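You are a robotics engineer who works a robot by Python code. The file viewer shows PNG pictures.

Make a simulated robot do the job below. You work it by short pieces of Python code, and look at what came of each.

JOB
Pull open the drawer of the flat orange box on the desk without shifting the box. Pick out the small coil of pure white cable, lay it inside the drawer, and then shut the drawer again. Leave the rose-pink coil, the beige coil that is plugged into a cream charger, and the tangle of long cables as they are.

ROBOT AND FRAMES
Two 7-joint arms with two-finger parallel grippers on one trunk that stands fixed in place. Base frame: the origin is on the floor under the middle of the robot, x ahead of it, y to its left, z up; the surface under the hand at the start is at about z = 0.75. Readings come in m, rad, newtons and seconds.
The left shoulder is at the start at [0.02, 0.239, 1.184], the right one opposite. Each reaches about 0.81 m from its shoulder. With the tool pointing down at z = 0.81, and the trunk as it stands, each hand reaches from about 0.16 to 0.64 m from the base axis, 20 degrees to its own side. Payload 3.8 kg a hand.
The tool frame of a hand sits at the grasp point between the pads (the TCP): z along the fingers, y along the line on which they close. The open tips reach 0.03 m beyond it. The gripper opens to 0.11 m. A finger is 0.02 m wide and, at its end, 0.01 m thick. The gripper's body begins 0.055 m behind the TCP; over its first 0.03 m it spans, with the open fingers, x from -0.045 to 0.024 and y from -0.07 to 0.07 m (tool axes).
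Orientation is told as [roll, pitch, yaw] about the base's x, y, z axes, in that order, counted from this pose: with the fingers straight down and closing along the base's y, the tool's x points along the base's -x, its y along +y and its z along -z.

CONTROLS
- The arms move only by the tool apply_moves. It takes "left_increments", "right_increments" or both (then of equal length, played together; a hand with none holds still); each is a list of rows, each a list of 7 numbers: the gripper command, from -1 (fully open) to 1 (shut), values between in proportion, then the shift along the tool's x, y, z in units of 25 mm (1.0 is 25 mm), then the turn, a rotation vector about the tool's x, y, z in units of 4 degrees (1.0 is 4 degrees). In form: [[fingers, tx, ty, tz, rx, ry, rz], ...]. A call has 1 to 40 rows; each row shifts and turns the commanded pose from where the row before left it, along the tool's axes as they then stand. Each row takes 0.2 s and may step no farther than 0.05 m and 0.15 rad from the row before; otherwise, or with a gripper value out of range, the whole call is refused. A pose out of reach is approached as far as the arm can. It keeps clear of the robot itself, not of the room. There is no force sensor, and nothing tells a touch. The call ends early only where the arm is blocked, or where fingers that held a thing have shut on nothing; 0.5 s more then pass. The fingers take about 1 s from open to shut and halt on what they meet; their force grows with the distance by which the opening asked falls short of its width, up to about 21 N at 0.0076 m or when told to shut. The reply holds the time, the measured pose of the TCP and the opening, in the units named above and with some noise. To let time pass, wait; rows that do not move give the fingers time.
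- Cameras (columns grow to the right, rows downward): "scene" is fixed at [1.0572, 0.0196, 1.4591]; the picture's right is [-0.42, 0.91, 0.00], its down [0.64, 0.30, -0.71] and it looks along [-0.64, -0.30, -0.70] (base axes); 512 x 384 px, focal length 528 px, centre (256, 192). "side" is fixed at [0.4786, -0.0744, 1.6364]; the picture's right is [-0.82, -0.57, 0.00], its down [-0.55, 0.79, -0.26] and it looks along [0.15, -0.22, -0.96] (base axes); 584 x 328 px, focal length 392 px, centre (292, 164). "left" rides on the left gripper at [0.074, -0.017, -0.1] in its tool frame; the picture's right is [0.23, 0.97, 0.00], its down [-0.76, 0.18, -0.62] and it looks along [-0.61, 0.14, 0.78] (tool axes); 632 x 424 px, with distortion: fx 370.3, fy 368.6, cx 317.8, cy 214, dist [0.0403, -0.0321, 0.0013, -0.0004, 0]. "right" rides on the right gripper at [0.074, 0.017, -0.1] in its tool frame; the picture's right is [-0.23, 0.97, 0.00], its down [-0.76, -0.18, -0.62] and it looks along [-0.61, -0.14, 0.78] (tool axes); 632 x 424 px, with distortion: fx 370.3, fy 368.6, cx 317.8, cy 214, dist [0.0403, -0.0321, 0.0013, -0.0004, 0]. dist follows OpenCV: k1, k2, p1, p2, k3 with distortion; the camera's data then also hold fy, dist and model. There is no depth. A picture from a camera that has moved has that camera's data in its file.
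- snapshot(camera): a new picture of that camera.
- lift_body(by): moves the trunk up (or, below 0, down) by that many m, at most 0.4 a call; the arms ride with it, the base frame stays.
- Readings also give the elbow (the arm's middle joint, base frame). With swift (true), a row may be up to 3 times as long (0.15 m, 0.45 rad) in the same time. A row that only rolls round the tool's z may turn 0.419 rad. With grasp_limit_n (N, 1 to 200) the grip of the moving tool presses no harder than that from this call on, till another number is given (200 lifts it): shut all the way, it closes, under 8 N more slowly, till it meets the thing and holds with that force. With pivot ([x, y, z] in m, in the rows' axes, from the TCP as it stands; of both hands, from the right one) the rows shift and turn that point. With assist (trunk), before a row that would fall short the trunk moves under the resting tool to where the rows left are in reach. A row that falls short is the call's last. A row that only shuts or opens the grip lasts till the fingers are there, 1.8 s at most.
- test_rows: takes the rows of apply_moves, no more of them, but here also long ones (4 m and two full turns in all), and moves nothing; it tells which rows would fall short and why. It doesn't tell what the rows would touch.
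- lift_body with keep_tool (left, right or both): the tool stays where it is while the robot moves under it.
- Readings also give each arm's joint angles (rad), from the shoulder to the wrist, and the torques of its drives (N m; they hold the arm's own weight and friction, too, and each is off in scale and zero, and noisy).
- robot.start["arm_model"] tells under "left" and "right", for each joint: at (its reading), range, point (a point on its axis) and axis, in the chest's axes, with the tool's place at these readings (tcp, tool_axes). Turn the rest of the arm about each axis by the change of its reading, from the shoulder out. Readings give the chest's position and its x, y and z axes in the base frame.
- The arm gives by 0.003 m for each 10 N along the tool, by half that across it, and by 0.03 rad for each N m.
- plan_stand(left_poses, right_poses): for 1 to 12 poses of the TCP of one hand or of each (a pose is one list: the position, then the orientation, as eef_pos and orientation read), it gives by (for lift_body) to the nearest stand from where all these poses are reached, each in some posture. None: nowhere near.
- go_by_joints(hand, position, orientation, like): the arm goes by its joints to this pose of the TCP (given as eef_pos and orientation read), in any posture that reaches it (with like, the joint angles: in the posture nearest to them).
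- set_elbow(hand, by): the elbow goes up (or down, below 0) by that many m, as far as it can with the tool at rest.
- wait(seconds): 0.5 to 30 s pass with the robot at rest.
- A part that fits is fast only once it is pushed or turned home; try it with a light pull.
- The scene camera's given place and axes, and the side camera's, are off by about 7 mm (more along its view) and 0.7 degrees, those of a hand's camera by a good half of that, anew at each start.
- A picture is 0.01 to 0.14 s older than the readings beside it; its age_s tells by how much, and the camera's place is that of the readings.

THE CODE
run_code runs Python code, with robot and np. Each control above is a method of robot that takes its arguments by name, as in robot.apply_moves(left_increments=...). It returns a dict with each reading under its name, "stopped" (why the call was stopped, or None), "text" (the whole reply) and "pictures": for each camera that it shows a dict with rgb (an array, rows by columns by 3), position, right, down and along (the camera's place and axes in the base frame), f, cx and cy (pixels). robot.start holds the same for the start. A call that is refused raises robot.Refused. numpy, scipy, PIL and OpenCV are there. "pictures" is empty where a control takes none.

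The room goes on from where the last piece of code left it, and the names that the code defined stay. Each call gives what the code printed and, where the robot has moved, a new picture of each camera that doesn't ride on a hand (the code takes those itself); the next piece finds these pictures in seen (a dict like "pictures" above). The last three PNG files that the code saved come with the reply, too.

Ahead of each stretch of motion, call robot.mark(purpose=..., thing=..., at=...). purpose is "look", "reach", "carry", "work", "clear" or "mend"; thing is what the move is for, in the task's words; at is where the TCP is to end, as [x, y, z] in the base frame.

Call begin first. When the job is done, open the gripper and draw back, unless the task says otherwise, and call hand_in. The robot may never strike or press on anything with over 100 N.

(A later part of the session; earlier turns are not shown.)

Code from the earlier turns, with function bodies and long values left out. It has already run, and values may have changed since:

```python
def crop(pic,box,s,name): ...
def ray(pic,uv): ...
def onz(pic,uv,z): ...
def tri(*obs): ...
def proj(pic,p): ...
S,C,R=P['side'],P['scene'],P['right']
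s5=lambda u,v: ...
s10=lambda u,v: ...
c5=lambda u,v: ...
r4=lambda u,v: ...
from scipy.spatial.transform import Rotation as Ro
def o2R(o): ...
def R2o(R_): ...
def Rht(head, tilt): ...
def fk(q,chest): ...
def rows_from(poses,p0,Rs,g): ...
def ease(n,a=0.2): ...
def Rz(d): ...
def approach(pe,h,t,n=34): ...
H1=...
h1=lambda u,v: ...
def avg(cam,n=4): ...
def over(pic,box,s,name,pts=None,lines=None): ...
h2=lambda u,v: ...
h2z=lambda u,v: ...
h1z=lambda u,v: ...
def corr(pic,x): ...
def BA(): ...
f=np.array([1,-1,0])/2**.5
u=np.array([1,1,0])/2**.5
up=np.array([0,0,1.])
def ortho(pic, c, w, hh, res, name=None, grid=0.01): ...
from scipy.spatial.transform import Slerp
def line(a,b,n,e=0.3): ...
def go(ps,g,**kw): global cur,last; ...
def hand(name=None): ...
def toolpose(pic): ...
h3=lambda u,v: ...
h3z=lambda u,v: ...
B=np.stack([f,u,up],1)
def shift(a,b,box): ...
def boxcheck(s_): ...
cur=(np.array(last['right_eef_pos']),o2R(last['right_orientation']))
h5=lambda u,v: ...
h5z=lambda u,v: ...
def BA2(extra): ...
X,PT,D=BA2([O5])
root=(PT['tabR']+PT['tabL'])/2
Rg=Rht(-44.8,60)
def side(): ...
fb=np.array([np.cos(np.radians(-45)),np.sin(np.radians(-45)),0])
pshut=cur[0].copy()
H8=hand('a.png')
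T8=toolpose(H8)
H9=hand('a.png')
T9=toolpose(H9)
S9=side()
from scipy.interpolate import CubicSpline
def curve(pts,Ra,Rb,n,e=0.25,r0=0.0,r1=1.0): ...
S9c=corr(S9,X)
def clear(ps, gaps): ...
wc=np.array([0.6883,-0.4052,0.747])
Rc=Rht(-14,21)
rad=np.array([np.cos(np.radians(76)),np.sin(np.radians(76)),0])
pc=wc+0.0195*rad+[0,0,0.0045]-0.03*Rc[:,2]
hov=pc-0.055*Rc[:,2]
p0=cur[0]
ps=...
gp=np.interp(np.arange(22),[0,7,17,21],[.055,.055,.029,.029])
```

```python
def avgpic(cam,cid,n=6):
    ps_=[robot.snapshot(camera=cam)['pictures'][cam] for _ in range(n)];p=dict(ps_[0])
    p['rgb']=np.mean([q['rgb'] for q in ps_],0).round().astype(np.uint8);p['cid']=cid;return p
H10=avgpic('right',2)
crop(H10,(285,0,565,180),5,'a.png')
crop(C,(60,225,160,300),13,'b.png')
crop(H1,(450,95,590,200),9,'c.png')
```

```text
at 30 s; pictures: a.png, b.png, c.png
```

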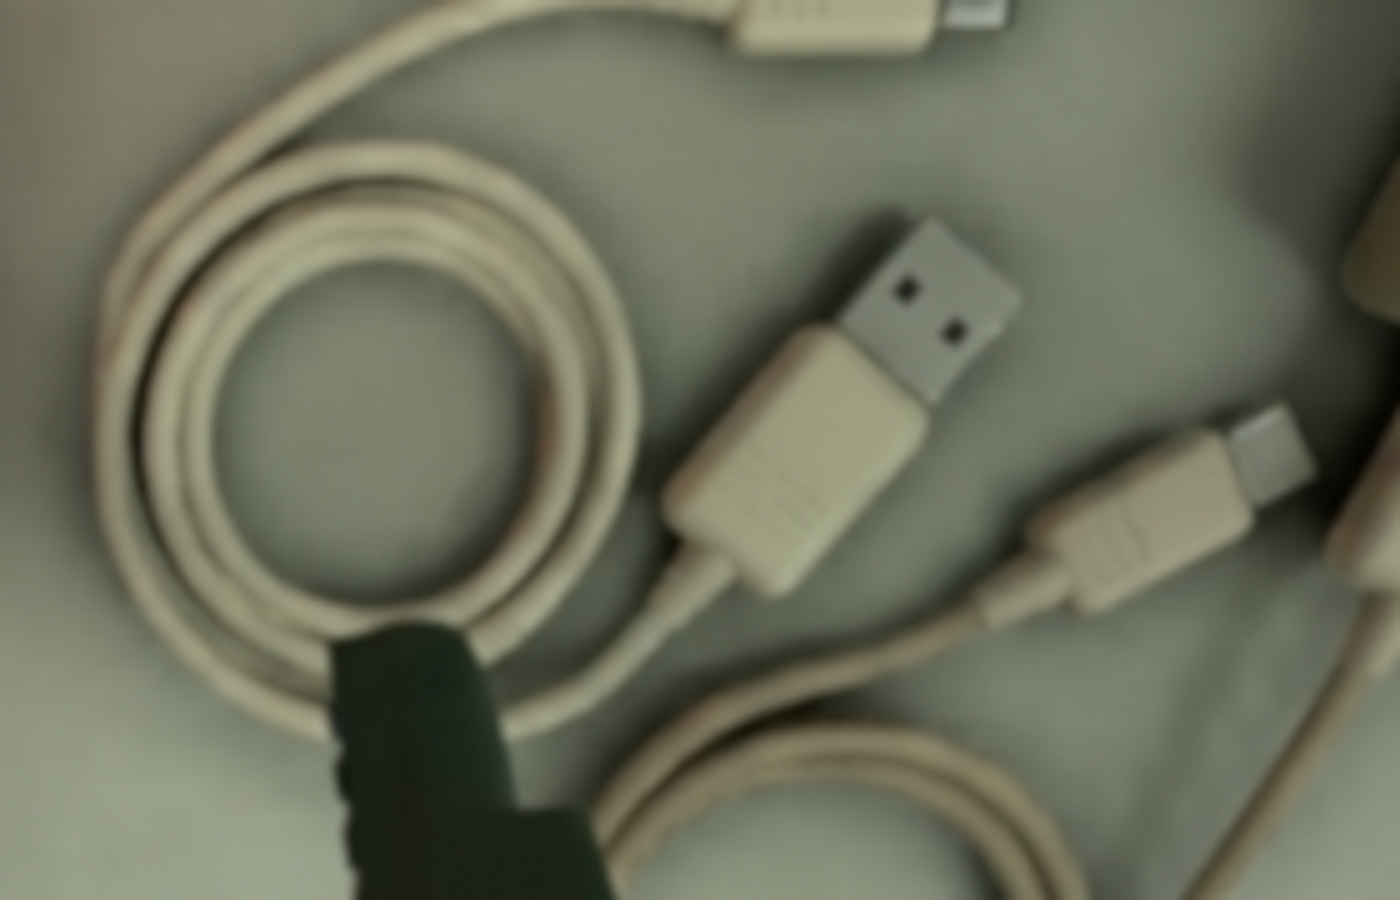

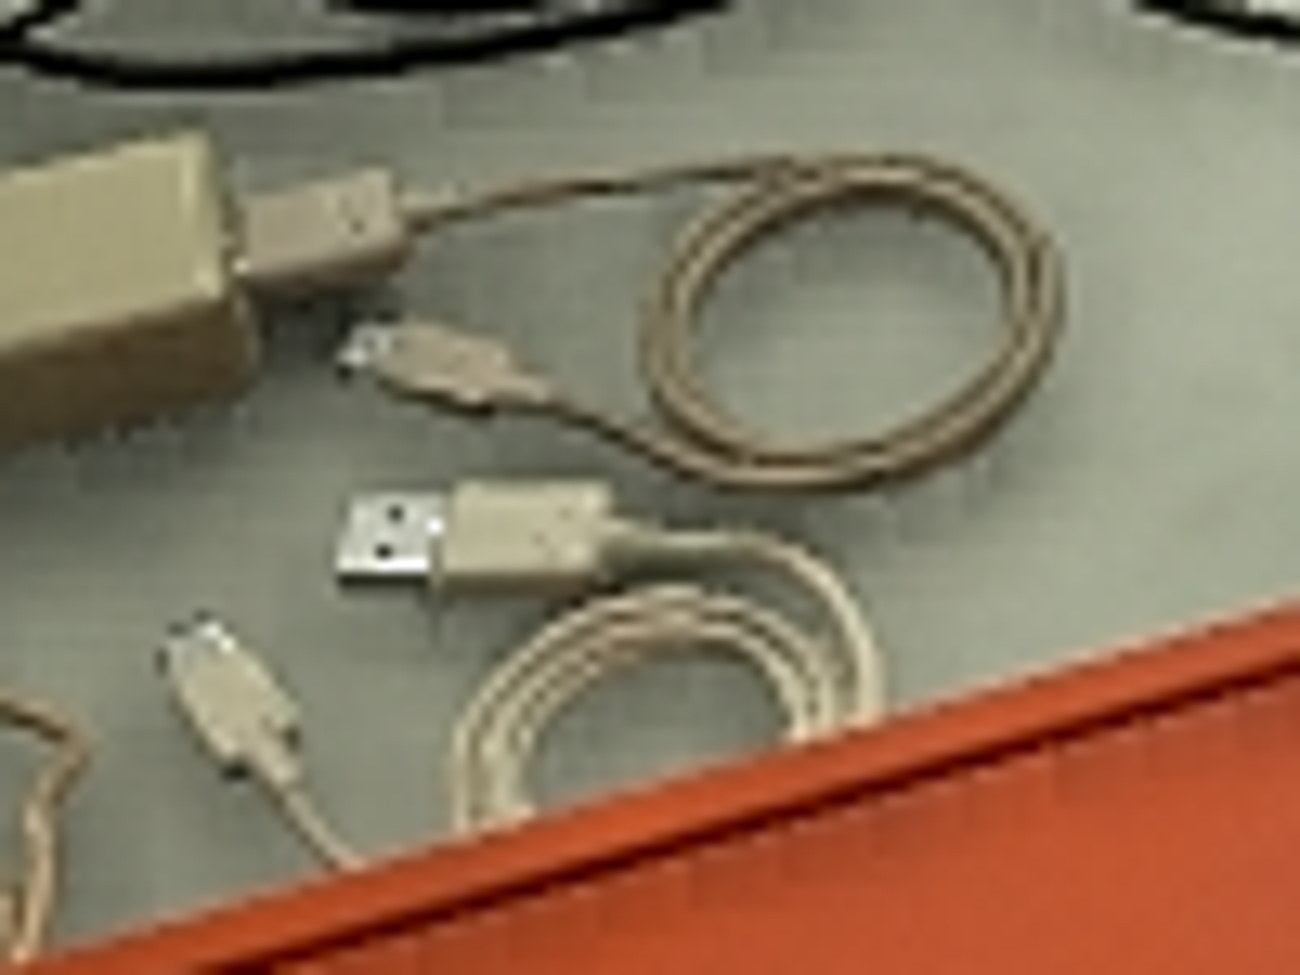

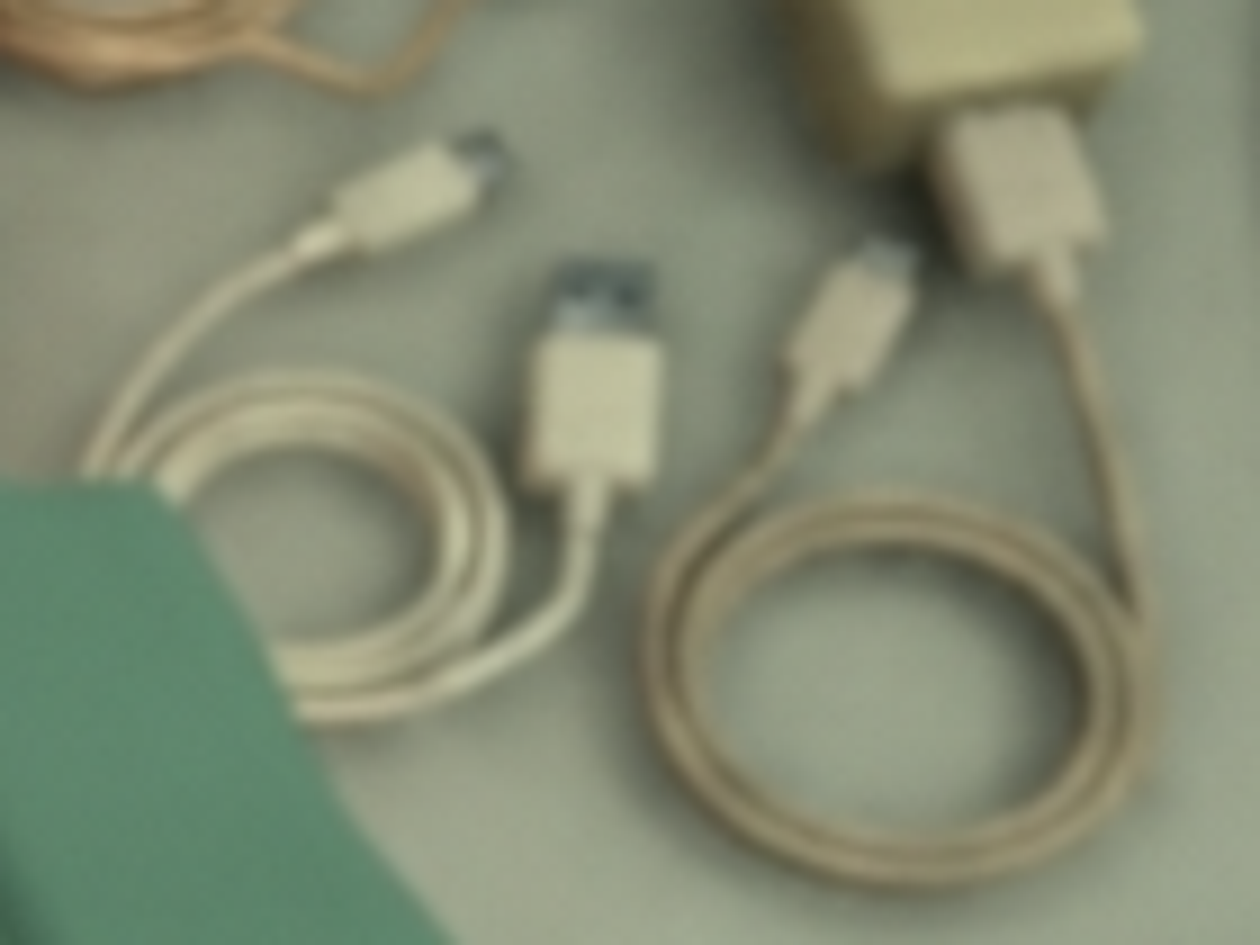

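```python
crop(R,(260,160,380,260),10,'a.png')
crop(S,(278,70,348,128),16,'b.png')
```

```text
at 30 s; pictures: a.png, b.png
```

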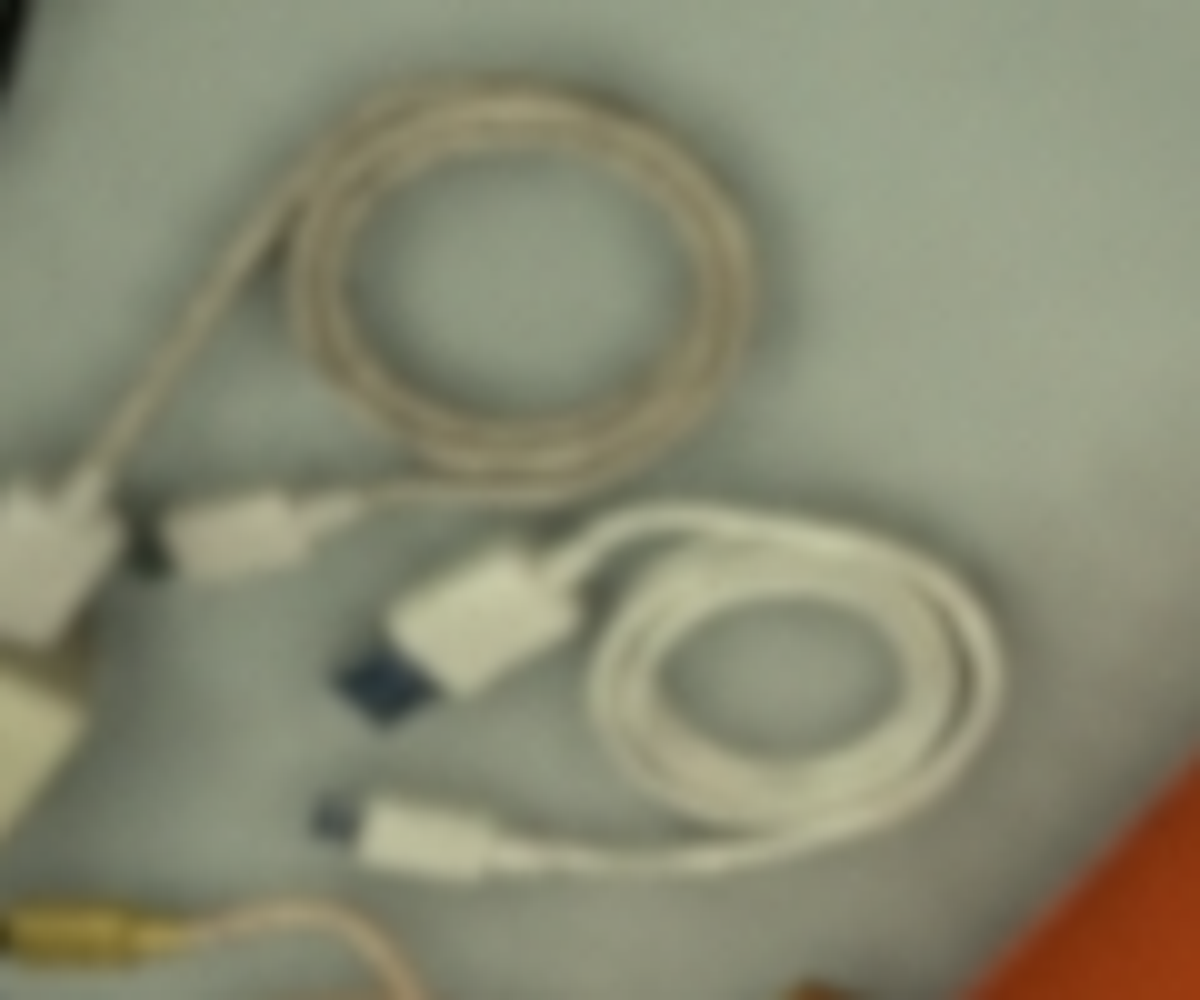

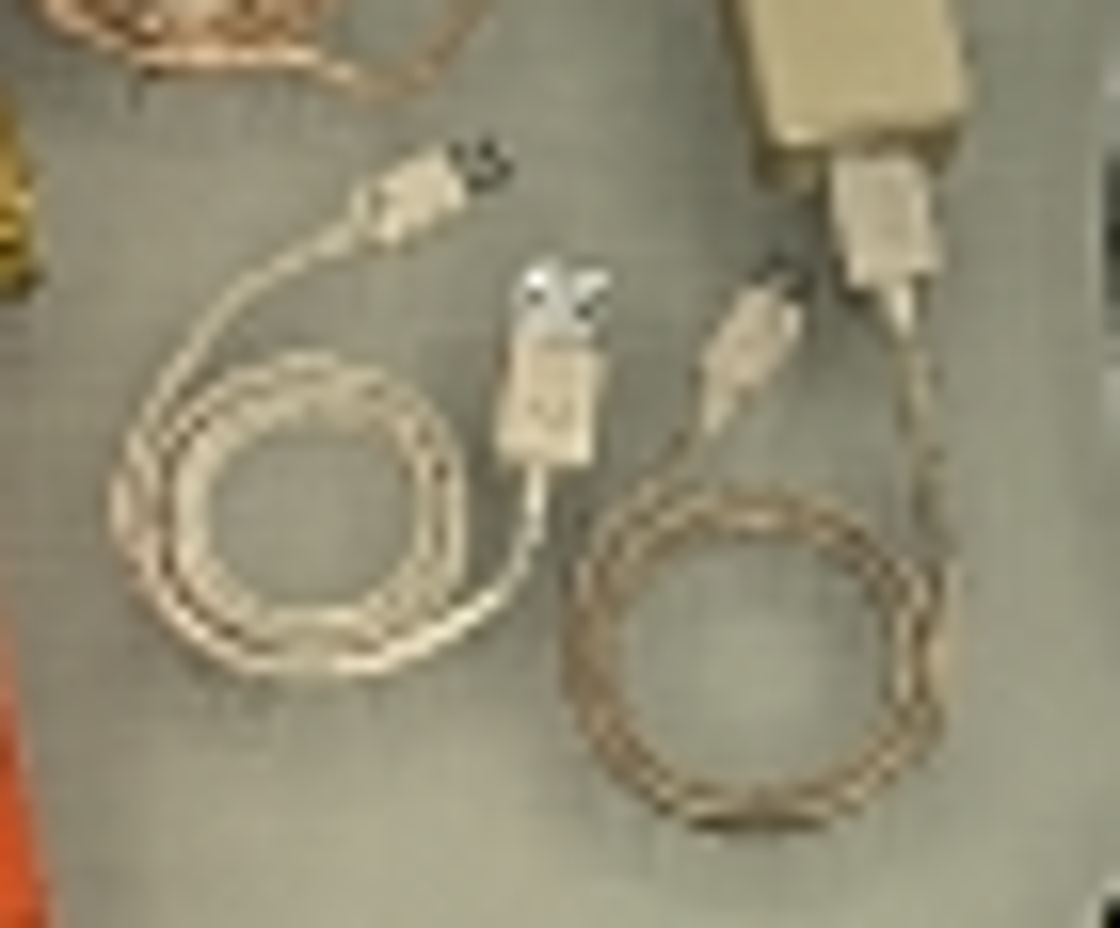

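```python
a10=lambda u,v:(corr(H10,X),(285+u/5-.5,v/5-.5)); aC=lambda u,v:(corr(C,X),(60+u/13-.5,225+v/13-.5)); a1=lambda u,v:(corr(H1,X),(450+u/9-.5,95+v/9-.5))
aR=lambda u,v:(corr(R,X),(260+u/10-.5,160+v/10-.5)); aS=lambda u,v:(corr(S,X),(278+u/16-.5,70+v/16-.5))
Q={}
for n_,o in dict(h1=[a10(907,290),aC(385,551),a1(582,293),aS(535,295)],h2=[a10(954,331),aC(396,514),a1(628,294),aS(585,305)],
   hole=[a10(376,434),aR(782,680),aS(312,518)],
   bmic=[a10(1270,455),aC(368,345),a1(885,258),aR(146,548)],
   bneck=[a10(985,612),aC(548,393),a1(800,420),aR(355,503),aS(712,425)],
   usbbody=[a10(798,460),aC(525,538),a1(594,412),aR(482,620),aS(550,403)]).items():
    Q[n_],e=tri(*o);print(n_,Q[n_],e)
print('box side bottom', [ (onz(corr(H10,X),(a/2,b/2),z)-root)@B for a,b in[(438,381),(533,0)] for z in (0.746,0.75)])
hc=onz(*a10(376,434),0.751);print(hc, np.linalg.norm(onz(*a10(213,434),0.751)-onz(*a10(538,434),0.751)))
def foot(p,Rr,gap):
    return [[p+Rr@np.array([x,s*(gap/2+t_),0.029]) for x,t_ in[(-.01,0),(.01,0),(.01,.01),(-.01,.01),(-.01,0)]] for s in(-1,1)]
over(corr(H10,X),(240,0,520,180),5,'a.png',[hc],foot(pc,Rc,.029))
```

```text
h1 [ 0.6806 -0.4566  0.7522] [0.0015 0.0007 0.0007 0.0016]
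h2 [ 0.6748 -0.4599  0.751 ] [0.0011 0.0006 0.0008 0.0006]
hole [ 0.69   -0.407   0.7506] [0.0009 0.0004 0.0006]
bmic [ 0.6514 -0.4825  0.7487] [0.0018 0.0014 0.0006 0.001 ]
bneck [ 0.6487 -0.4541  0.7503] [0.0012 0.0017 0.0006 0.0012 0.0008]
usbbody [ 0.6703 -0.4426  0.7509] [0.0013 0.001  0.0005 0.0008 0.0001]
box side bottom [array([ 0.0079, -0.1019, -0.0321]), array([ 0.0094, -0.1029, -0.0281]), array([ 0.109 , -0.1015, -0.0321]), array([ 0.1084, -0.1026, -0.0281])]
[ 0.6897 -0.4079  0.751 ] 0.031947142078980285
at 30 s; pictures: a.png
```

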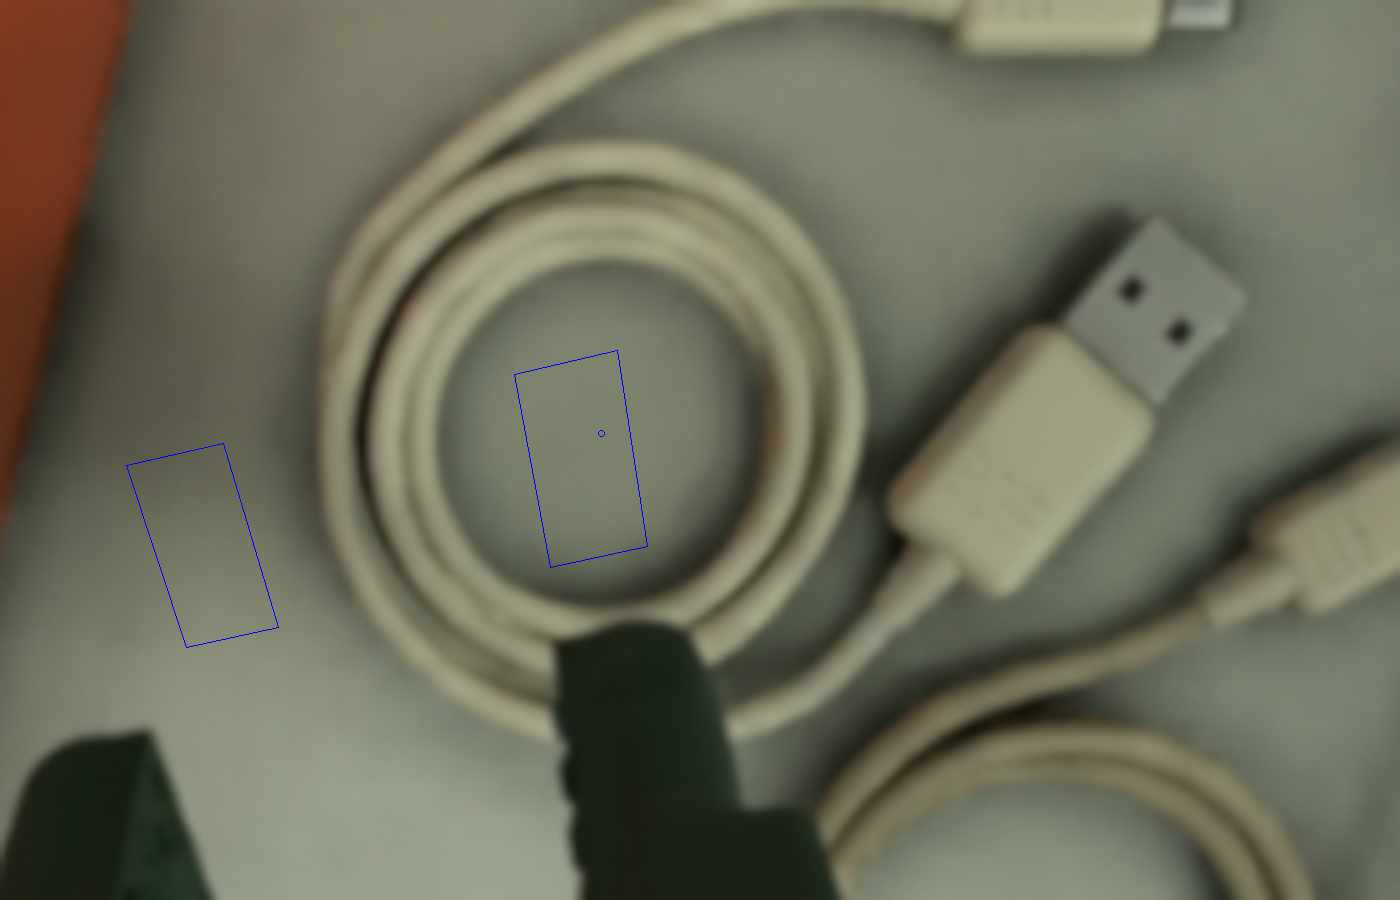

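```python
b10=lambda u,v,z=0.751:onz(corr(H10,X),(240+u/5-.5,v/5-.5),z)
outl=np.array([b10(*q) for q in [(320,440),(325,510),(345,570),(385,630),(440,685),(500,720),(660,145),(730,175),(790,232),(835,295),(860,370),(862,440)]])
print(outl)
pl_,pr_=outl[np.argmax(outl[:,1])],outl[np.argmin(outl[:,1])];print(pl_,pr_,pl_[1]-pr_[1])
mid=(pl_+pr_)/2
Rc=Rht(0,23)
rear=np.array([mid[0]-0.004,mid[1],0.747])
pc=rear-Rc@np.array([-0.0097,0,0.0295]);print(pc,np.linalg.norm(pc-0.19*Rc[:,2]-[0.02,-0.238,0.936]),clear([(pc,Rc)],.064))
over(corr(H10,X),(240,0,520,180),5,'a.png',[pl_,pr_],foot(pc,Rc,.064))
```

```text
[[ 0.7016 -0.3825  0.751 ]
 [ 0.6954 -0.3799  0.751 ]
 [ 0.6892 -0.3791  0.751 ]
 [ 0.6821 -0.3801  0.751 ]
 [ 0.6745 -0.3828  0.751 ]
 [ 0.6686 -0.3869  0.751 ]
 [ 0.7106 -0.4233  0.751 ]
 [ 0.7053 -0.4281  0.751 ]
 [ 0.6982 -0.4312  0.751 ]
 [ 0.6912 -0.4329  0.751 ]
 [ 0.6839 -0.4325  0.751 ]
 [ 0.6778 -0.4303  0.751 ]]
[ 0.6892 -0.3791  0.751 ] [ 0.6912 -0.4329  0.751 ] 0.053774246066302434
[ 0.6836 -0.406   0.7779] 0.6130888802827781 [0.0142]
at 30 s; pictures: a.png
```

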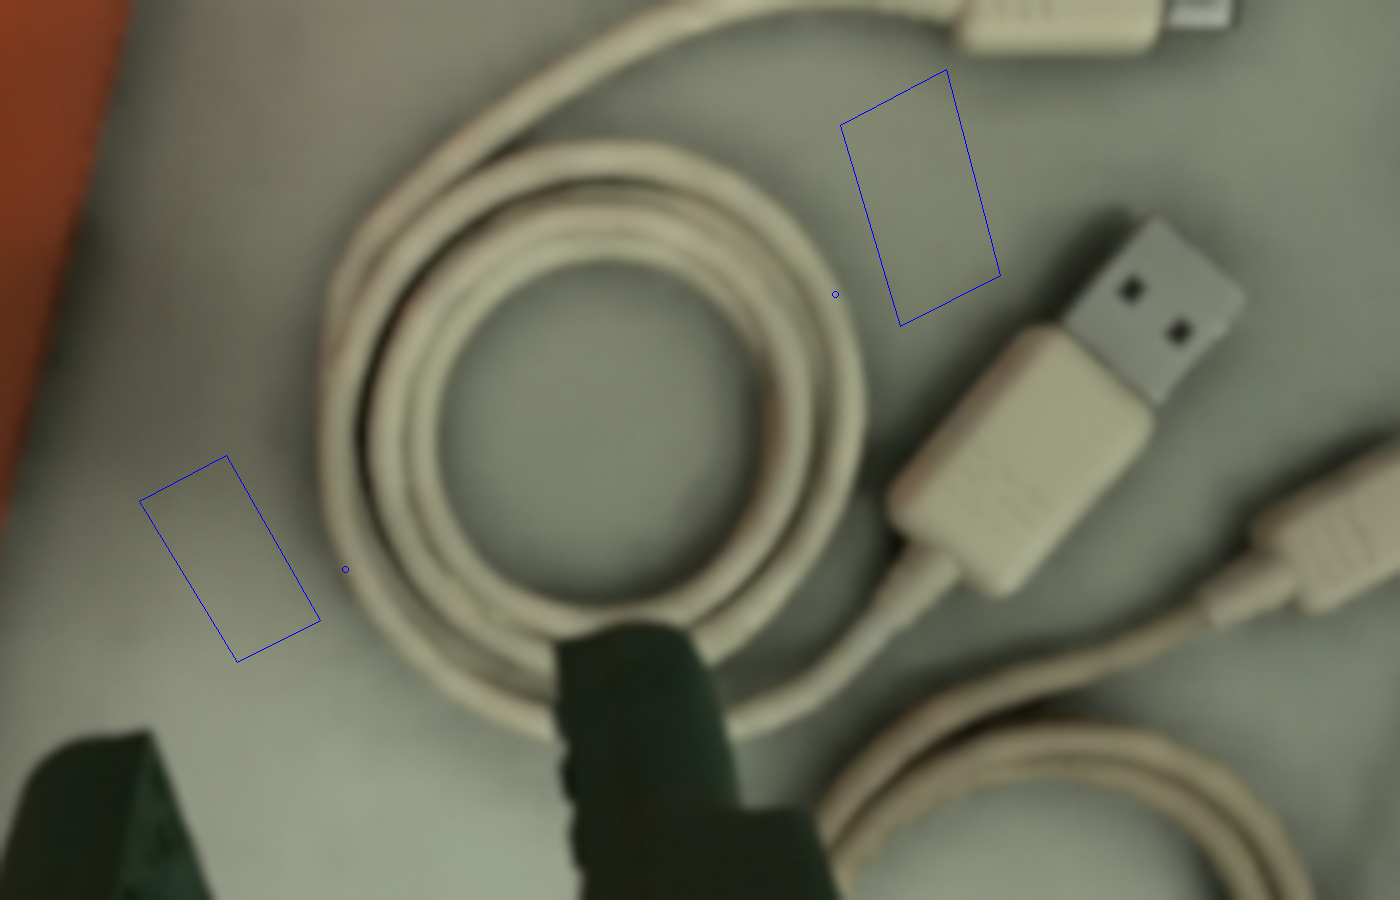

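```python
off=np.array([-0.0003,0.0005,0.001])
pcc=pc-off
ps=curve([cur[0],pcc+[-0.003,0.002,0.022],pcc+[-0.0007,0,0.009],pcc],cur[1],Rc,11,0.35,0,0.7)
gp=np.interp(np.arange(11),[0,3,10],[.04,.063,.063])
print(clear(ps,gp))
robot.mark(purpose='reach',thing='small coil of pure white cable',at=list(map(float,pc)))
go(ps,1-gp/0.055)
H11=avgpic('right',2,3);T11=toolpose(H11);print(T11[0],R2o(T11[1]))
over(corr(H11,X),(160,50,530,290),3.6,'a.png',[pl_,pr_,Q['h1'],Q['h2']],foot(*T11,.063))
```

```text
[0.0179 0.0153 0.0131 0.0116 0.0133 0.0147 0.0154 0.0152 0.015  0.0147
 0.0147]
stopped None t 32.1 cmd [ 0.6839 -0.4065  0.7769] [0.     0.4014 3.1416]
  right_eef_pos [0.6827, -0.4054, 0.7816]
  right_orientation [0.001, 0.405, 3.138]
  right_finger_gap 0.0632
  right_joint angles [1.562, 0.534, -1.415, 0.543, -1.705, 1.237, 0.007]
  right_joint torques [12.78, 1.96, 3.0, -0.11, 0.2, -0.18, 0.08]
  right_elbow [0.3113, -0.3762, 0.9359]
[ 0.6841 -0.4056  0.7797] [-0.0002  0.4058  3.138 ]
at 32 s; pictures: scene, side, a.png
```

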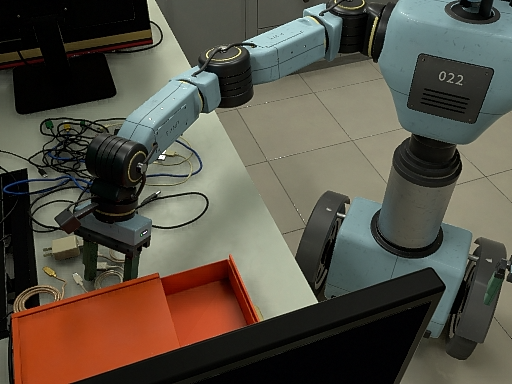

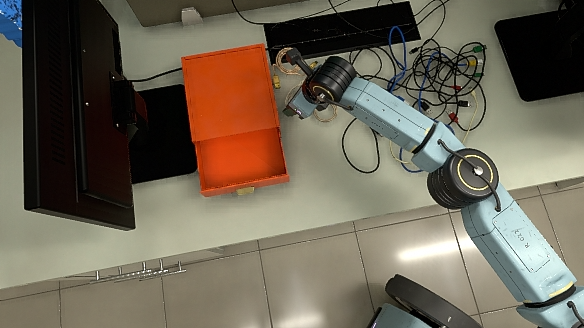

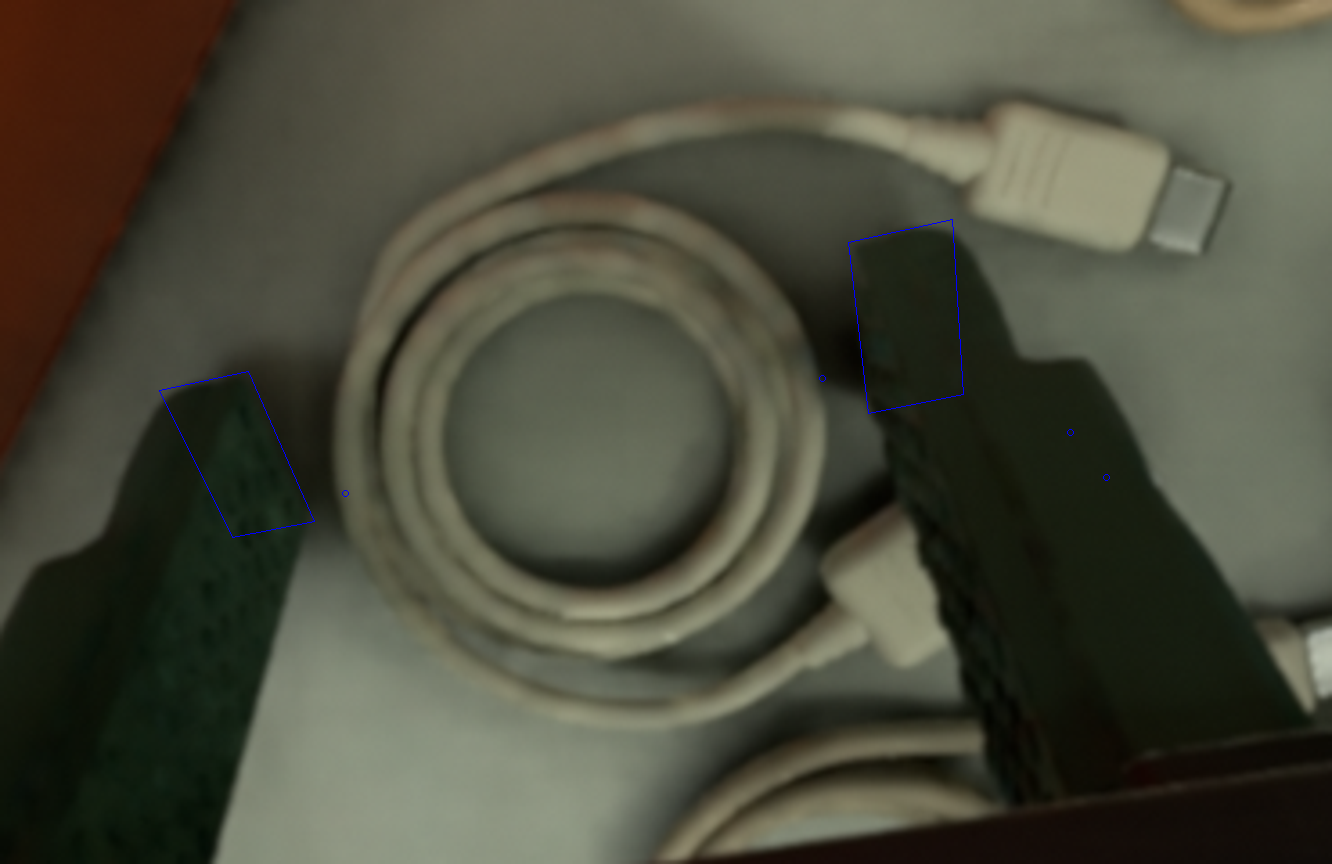

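```python
p_=cur[0]+[-0.001,0.0003,0.0015]
go([(p_,Rc)]*3,[1-0.06/0.055,0.2,0.2],grasp_limit_n=8)
H12=avgpic('right',2,3);T12=toolpose(H12);print(T12[0],R2o(T12[1]))
over(corr(H12,X),(160,50,530,290),3.6,'a.png',None,foot(*T12,last['right_finger_gap']))
```

```text
stopped None t 33.8 cmd [ 0.6829 -0.4062  0.7784] [0.     0.4014 3.1416]
  right_eef_pos [0.6828, -0.406, 0.7815]
  right_orientation [0.0, 0.409, -3.14]
  right_finger_gap 0.0441
  right_joint angles [1.56, 0.546, -1.415, 0.567, -1.707, 1.236, 0.016]
  right_joint torques [13.75, 1.25, 3.43, -0.43, 0.12, 0.04, 0.13]
  right_elbow [0.3095, -0.3836, 0.9393]
[ 0.6843 -0.4051  0.7809] [-0.001   0.4099 -3.1411]
at 34 s; pictures: scene, side, a.png
```

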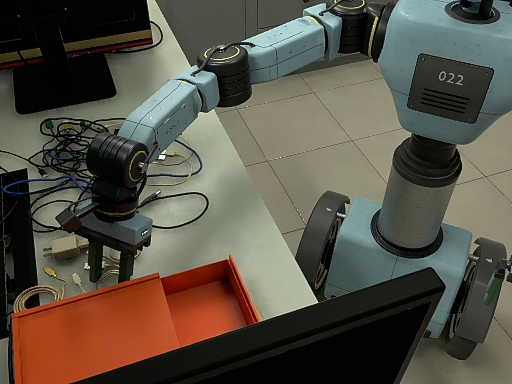

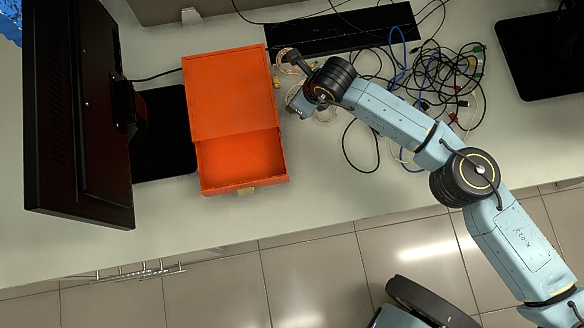

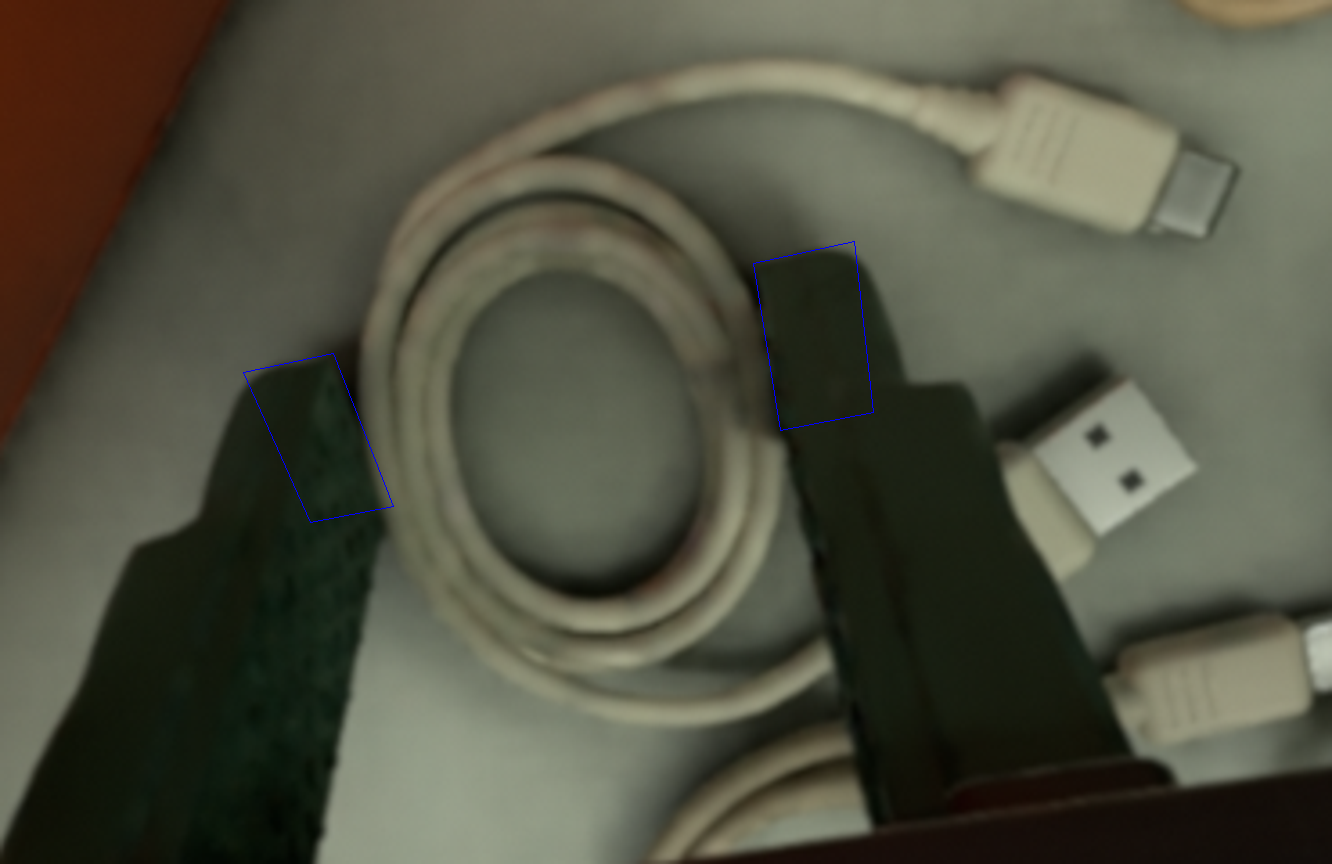

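```python
gh=1-0.038/0.055
pgrasp=cur[0].copy()
robot.mark(purpose='carry',thing='small coil of pure white cable',at=[0.715,-0.185,0.79])
go([cur]+line(cur,(pgrasp+[-0.002,0.001,0.03],Rc),6),gh)
H13=avgpic('right',2,3);T13=toolpose(H13);print(T13[0],R2o(T13[1]))
over(corr(H13,X),(160,50,530,290),3.6,'a.png',None,foot(*T13,last['right_finger_gap']))
C13=avgpic('scene',1,3);crop(C13,(40,200,180,310),8,'b.png')
```

```text
stopped None t 36.0 cmd [ 0.6809 -0.4052  0.8084] [0.     0.4014 3.1416]
  right_eef_pos [0.6798, -0.4043, 0.811]
  right_orientation [0.002, 0.401, -3.14]
  right_finger_gap 0.0379
  right_joint angles [1.611, 0.55, -1.417, 0.579, -1.709, 1.293, 0.023]
  right_joint torques [16.37, 0.89, 4.34, -0.17, 0.06, -0.43, 0.03]
  right_elbow [0.3106, -0.3817, 0.9516]
[ 0.6814 -0.4045  0.8076] [ 0.0011  0.4024 -3.1375]
at 36 s; pictures: scene, side, a.png, b.png
```

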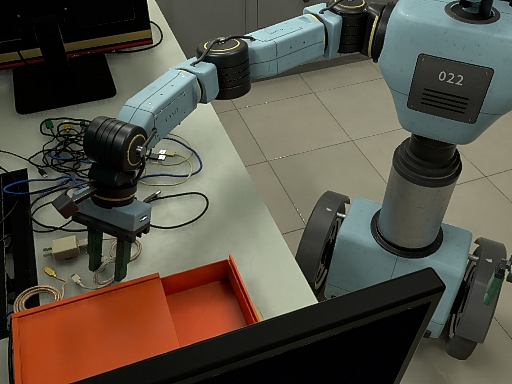

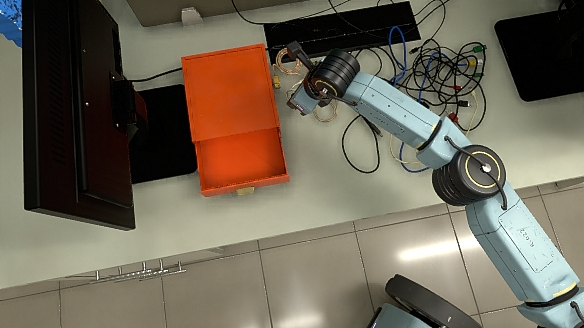

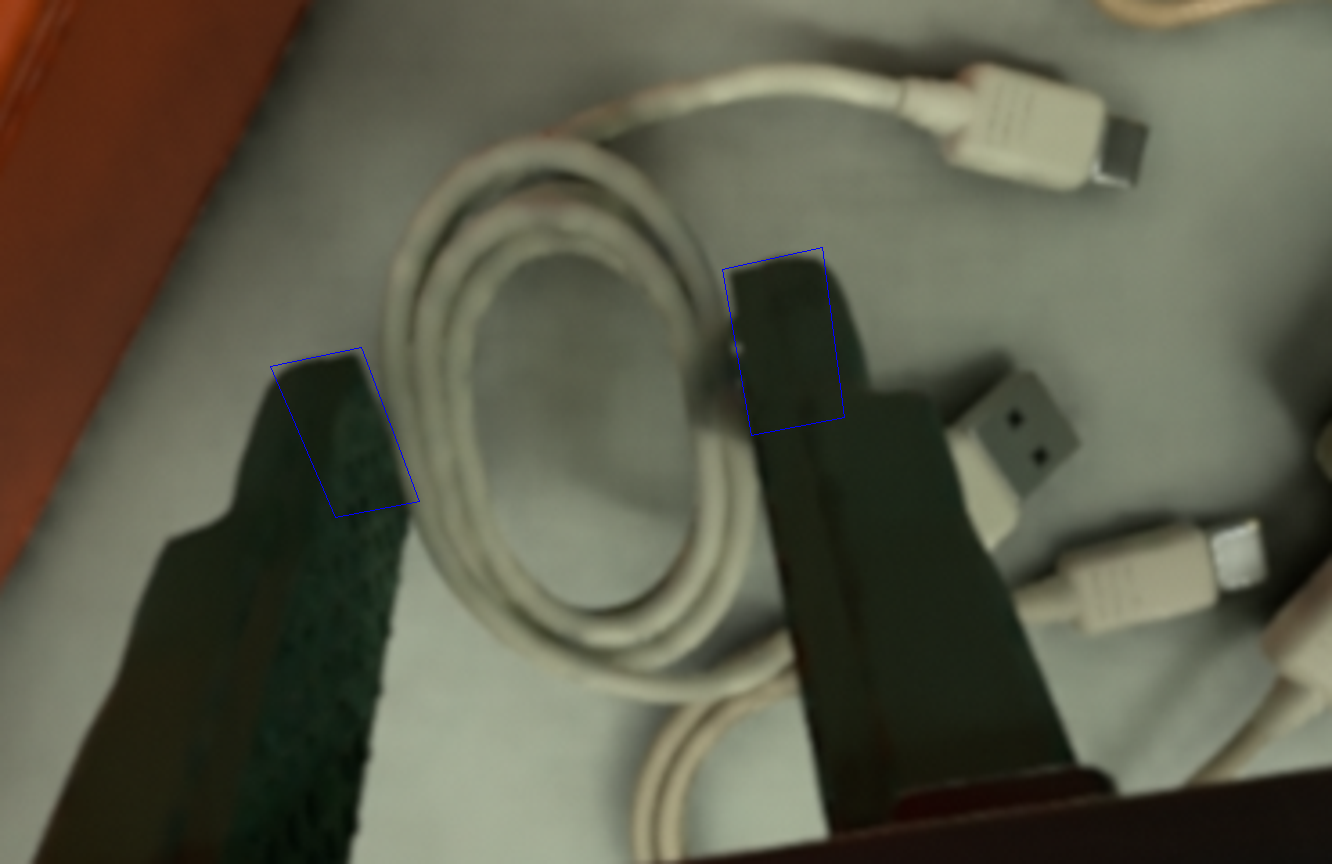

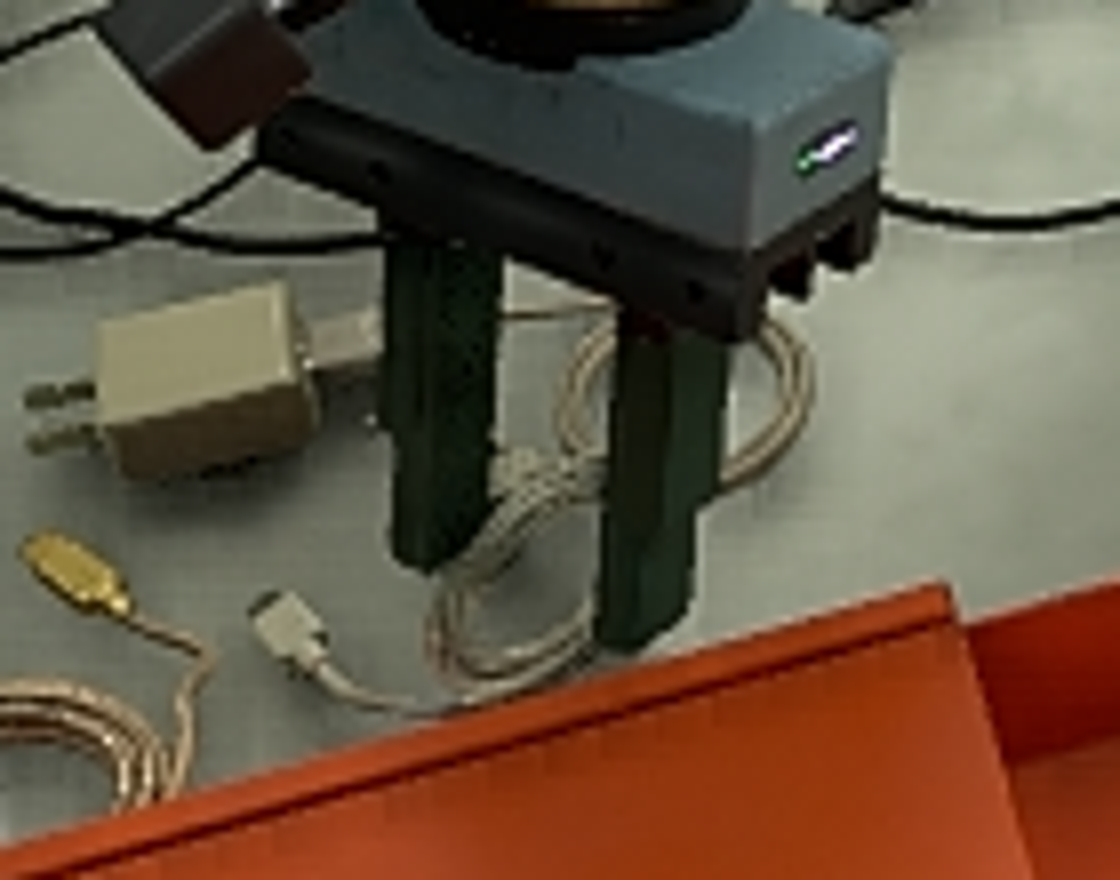

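```python
h13=lambda u,v:(corr(H13,X),(160+u/3.6-.5,50+v/3.6-.5)); c13=lambda u,v:(corr(C13,X),(40+u/8-.5,200+v/8-.5))
print('micro tip',tri(h13(1120,152),c13(266,603)),'neck',tri(h13(905,95),c13(335,684)),'body',tri(h13(1030,125),c13(290,628)))
C9=avgpic('scene',1,6);S13=avgpic('side',0,6);boxcheck(S13)
def bx(a,b,z): return root*[1,1,0]+a*f+b*u+z*up
L=[[bx(-.098,-.090,z),bx(0.0,-.090,z)] for z in (0.755,0.803)]
over(corr(C9,X),(140,240,280,350),8,'a.png',None,L)
for z in (.752,.756,.76):
    print(z,'floor edge right H10',(onz(corr(H10,X),(285/2,600/2),z)-root)@B,'left H9',(onz(corr(H9,X),(277/2,175/2),z)-root)@B)
for z in (.80,.803,.806):
    print(z,'top edge left H9',(onz(corr(H9,X),(76/2,225/2),z)-root)@B,'right H10',(onz(corr(H10,X),(290/2,635/2),z)-root)@B)
```

```text
micro tip (array([ 0.7043, -0.4723,  0.749 ]), array([0.0003, 0.0003])) neck (array([ 0.7153, -0.4478,  0.7488]), array([0.0009, 0.0009])) body (array([ 0.7094, -0.4614,  0.753 ]), array([0., 0.]))
box px shift: back left [-0.7224 -1.7447] back right [-0.7839 -1.8249]
0.752 floor edge right H10 [-0.0759 -0.0747 -0.0261] left H9 [-0.0427  0.0923 -0.0261]
0.756 floor edge right H10 [-0.0726 -0.0763 -0.0221] left H9 [-0.0469  0.0891 -0.0221]
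0.76 floor edge right H10 [-0.0693 -0.078  -0.0181] left H9 [-0.0511  0.0859 -0.0181]
0.8 top edge left H9 [-0.0937  0.0936  0.0219] right H10 [-0.0458 -0.0974  0.0219]
0.803 top edge left H9 [-0.0968  0.0899  0.0249] right H10 [-0.0432 -0.0986  0.0249]
0.806 top edge left H9 [-0.1     0.0862  0.0279] right H10 [-0.0405 -0.0997  0.0279]
at 36 s; pictures: a.png
```

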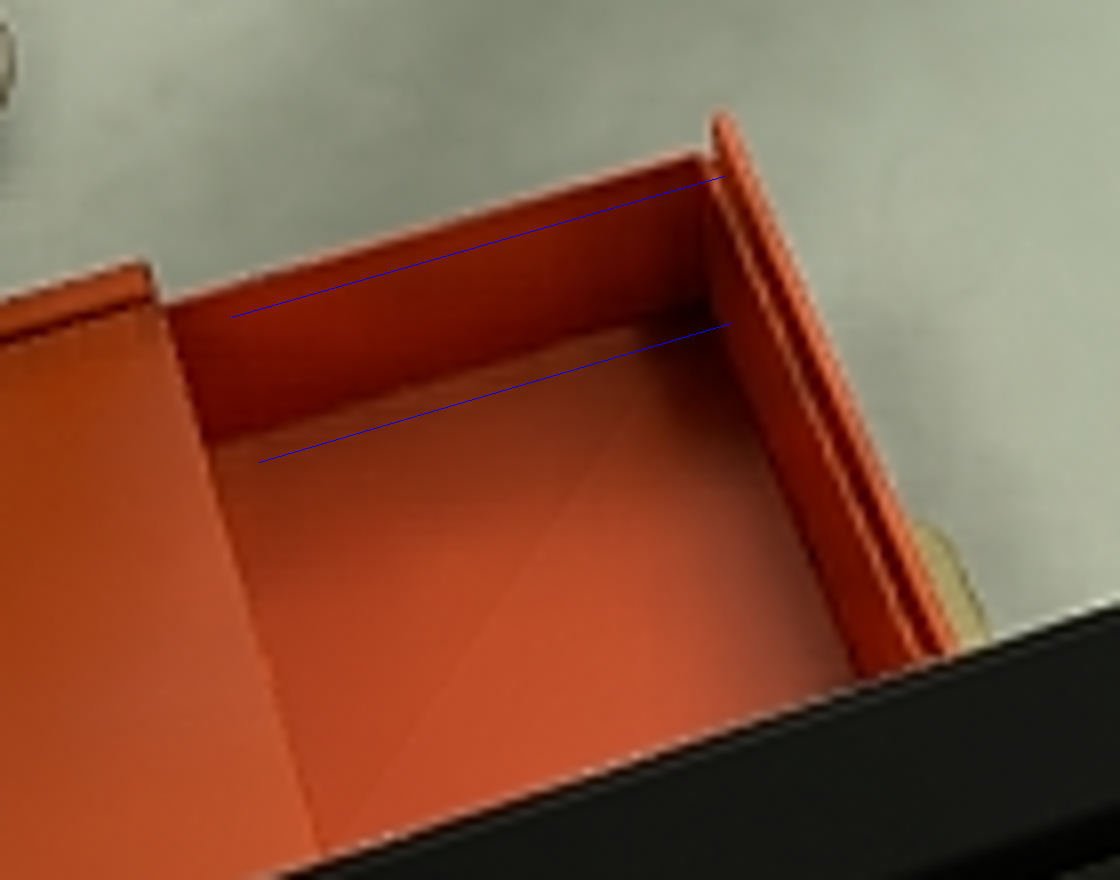

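```python
Rl=Rht(-3,29)
ps=curve([cur[0],cur[0]+[-0.002,0.001,0.05],[0.672,-0.392,0.925]],cur[1],Rl,11,0.3)
go(ps,gh)
H14=avgpic('right',2,3);T14=toolpose(H14);print(T14[0],R2o(T14[1]))
over(corr(H14,X),(160,0,530,290),3.6,'a.png',None,foot(*T14,last['right_finger_gap']))
C14=avgpic('scene',1,5);crop(C14,(30,180,170,290),8,'b.png')
```

```text
stopped stopped in row 11 (right hand): the held thing left the tool; the commanded pose is now the measured one t 38.6 cmd [ 0.672 -0.392  0.925] [0.     0.5061 3.0892]
  right_eef_pos [0.6714, -0.3902, 0.9272]
  right_orientation [-0.002, 0.504, 3.093]
  right_finger_gap 0.0378
  right_joint angles [1.787, 0.597, -1.41, 0.731, -1.749, 1.396, 0.176]
  right_joint torques [15.22, -0.34, 5.08, -0.39, 0.01, -0.46, 0.05]
  right_elbow [0.2965, -0.3967, 1.0052]
[ 0.6705 -0.3911  0.9263] [-0.0026  0.5022  3.0938]
at 39 s; pictures: scene, side, a.png, b.png
```

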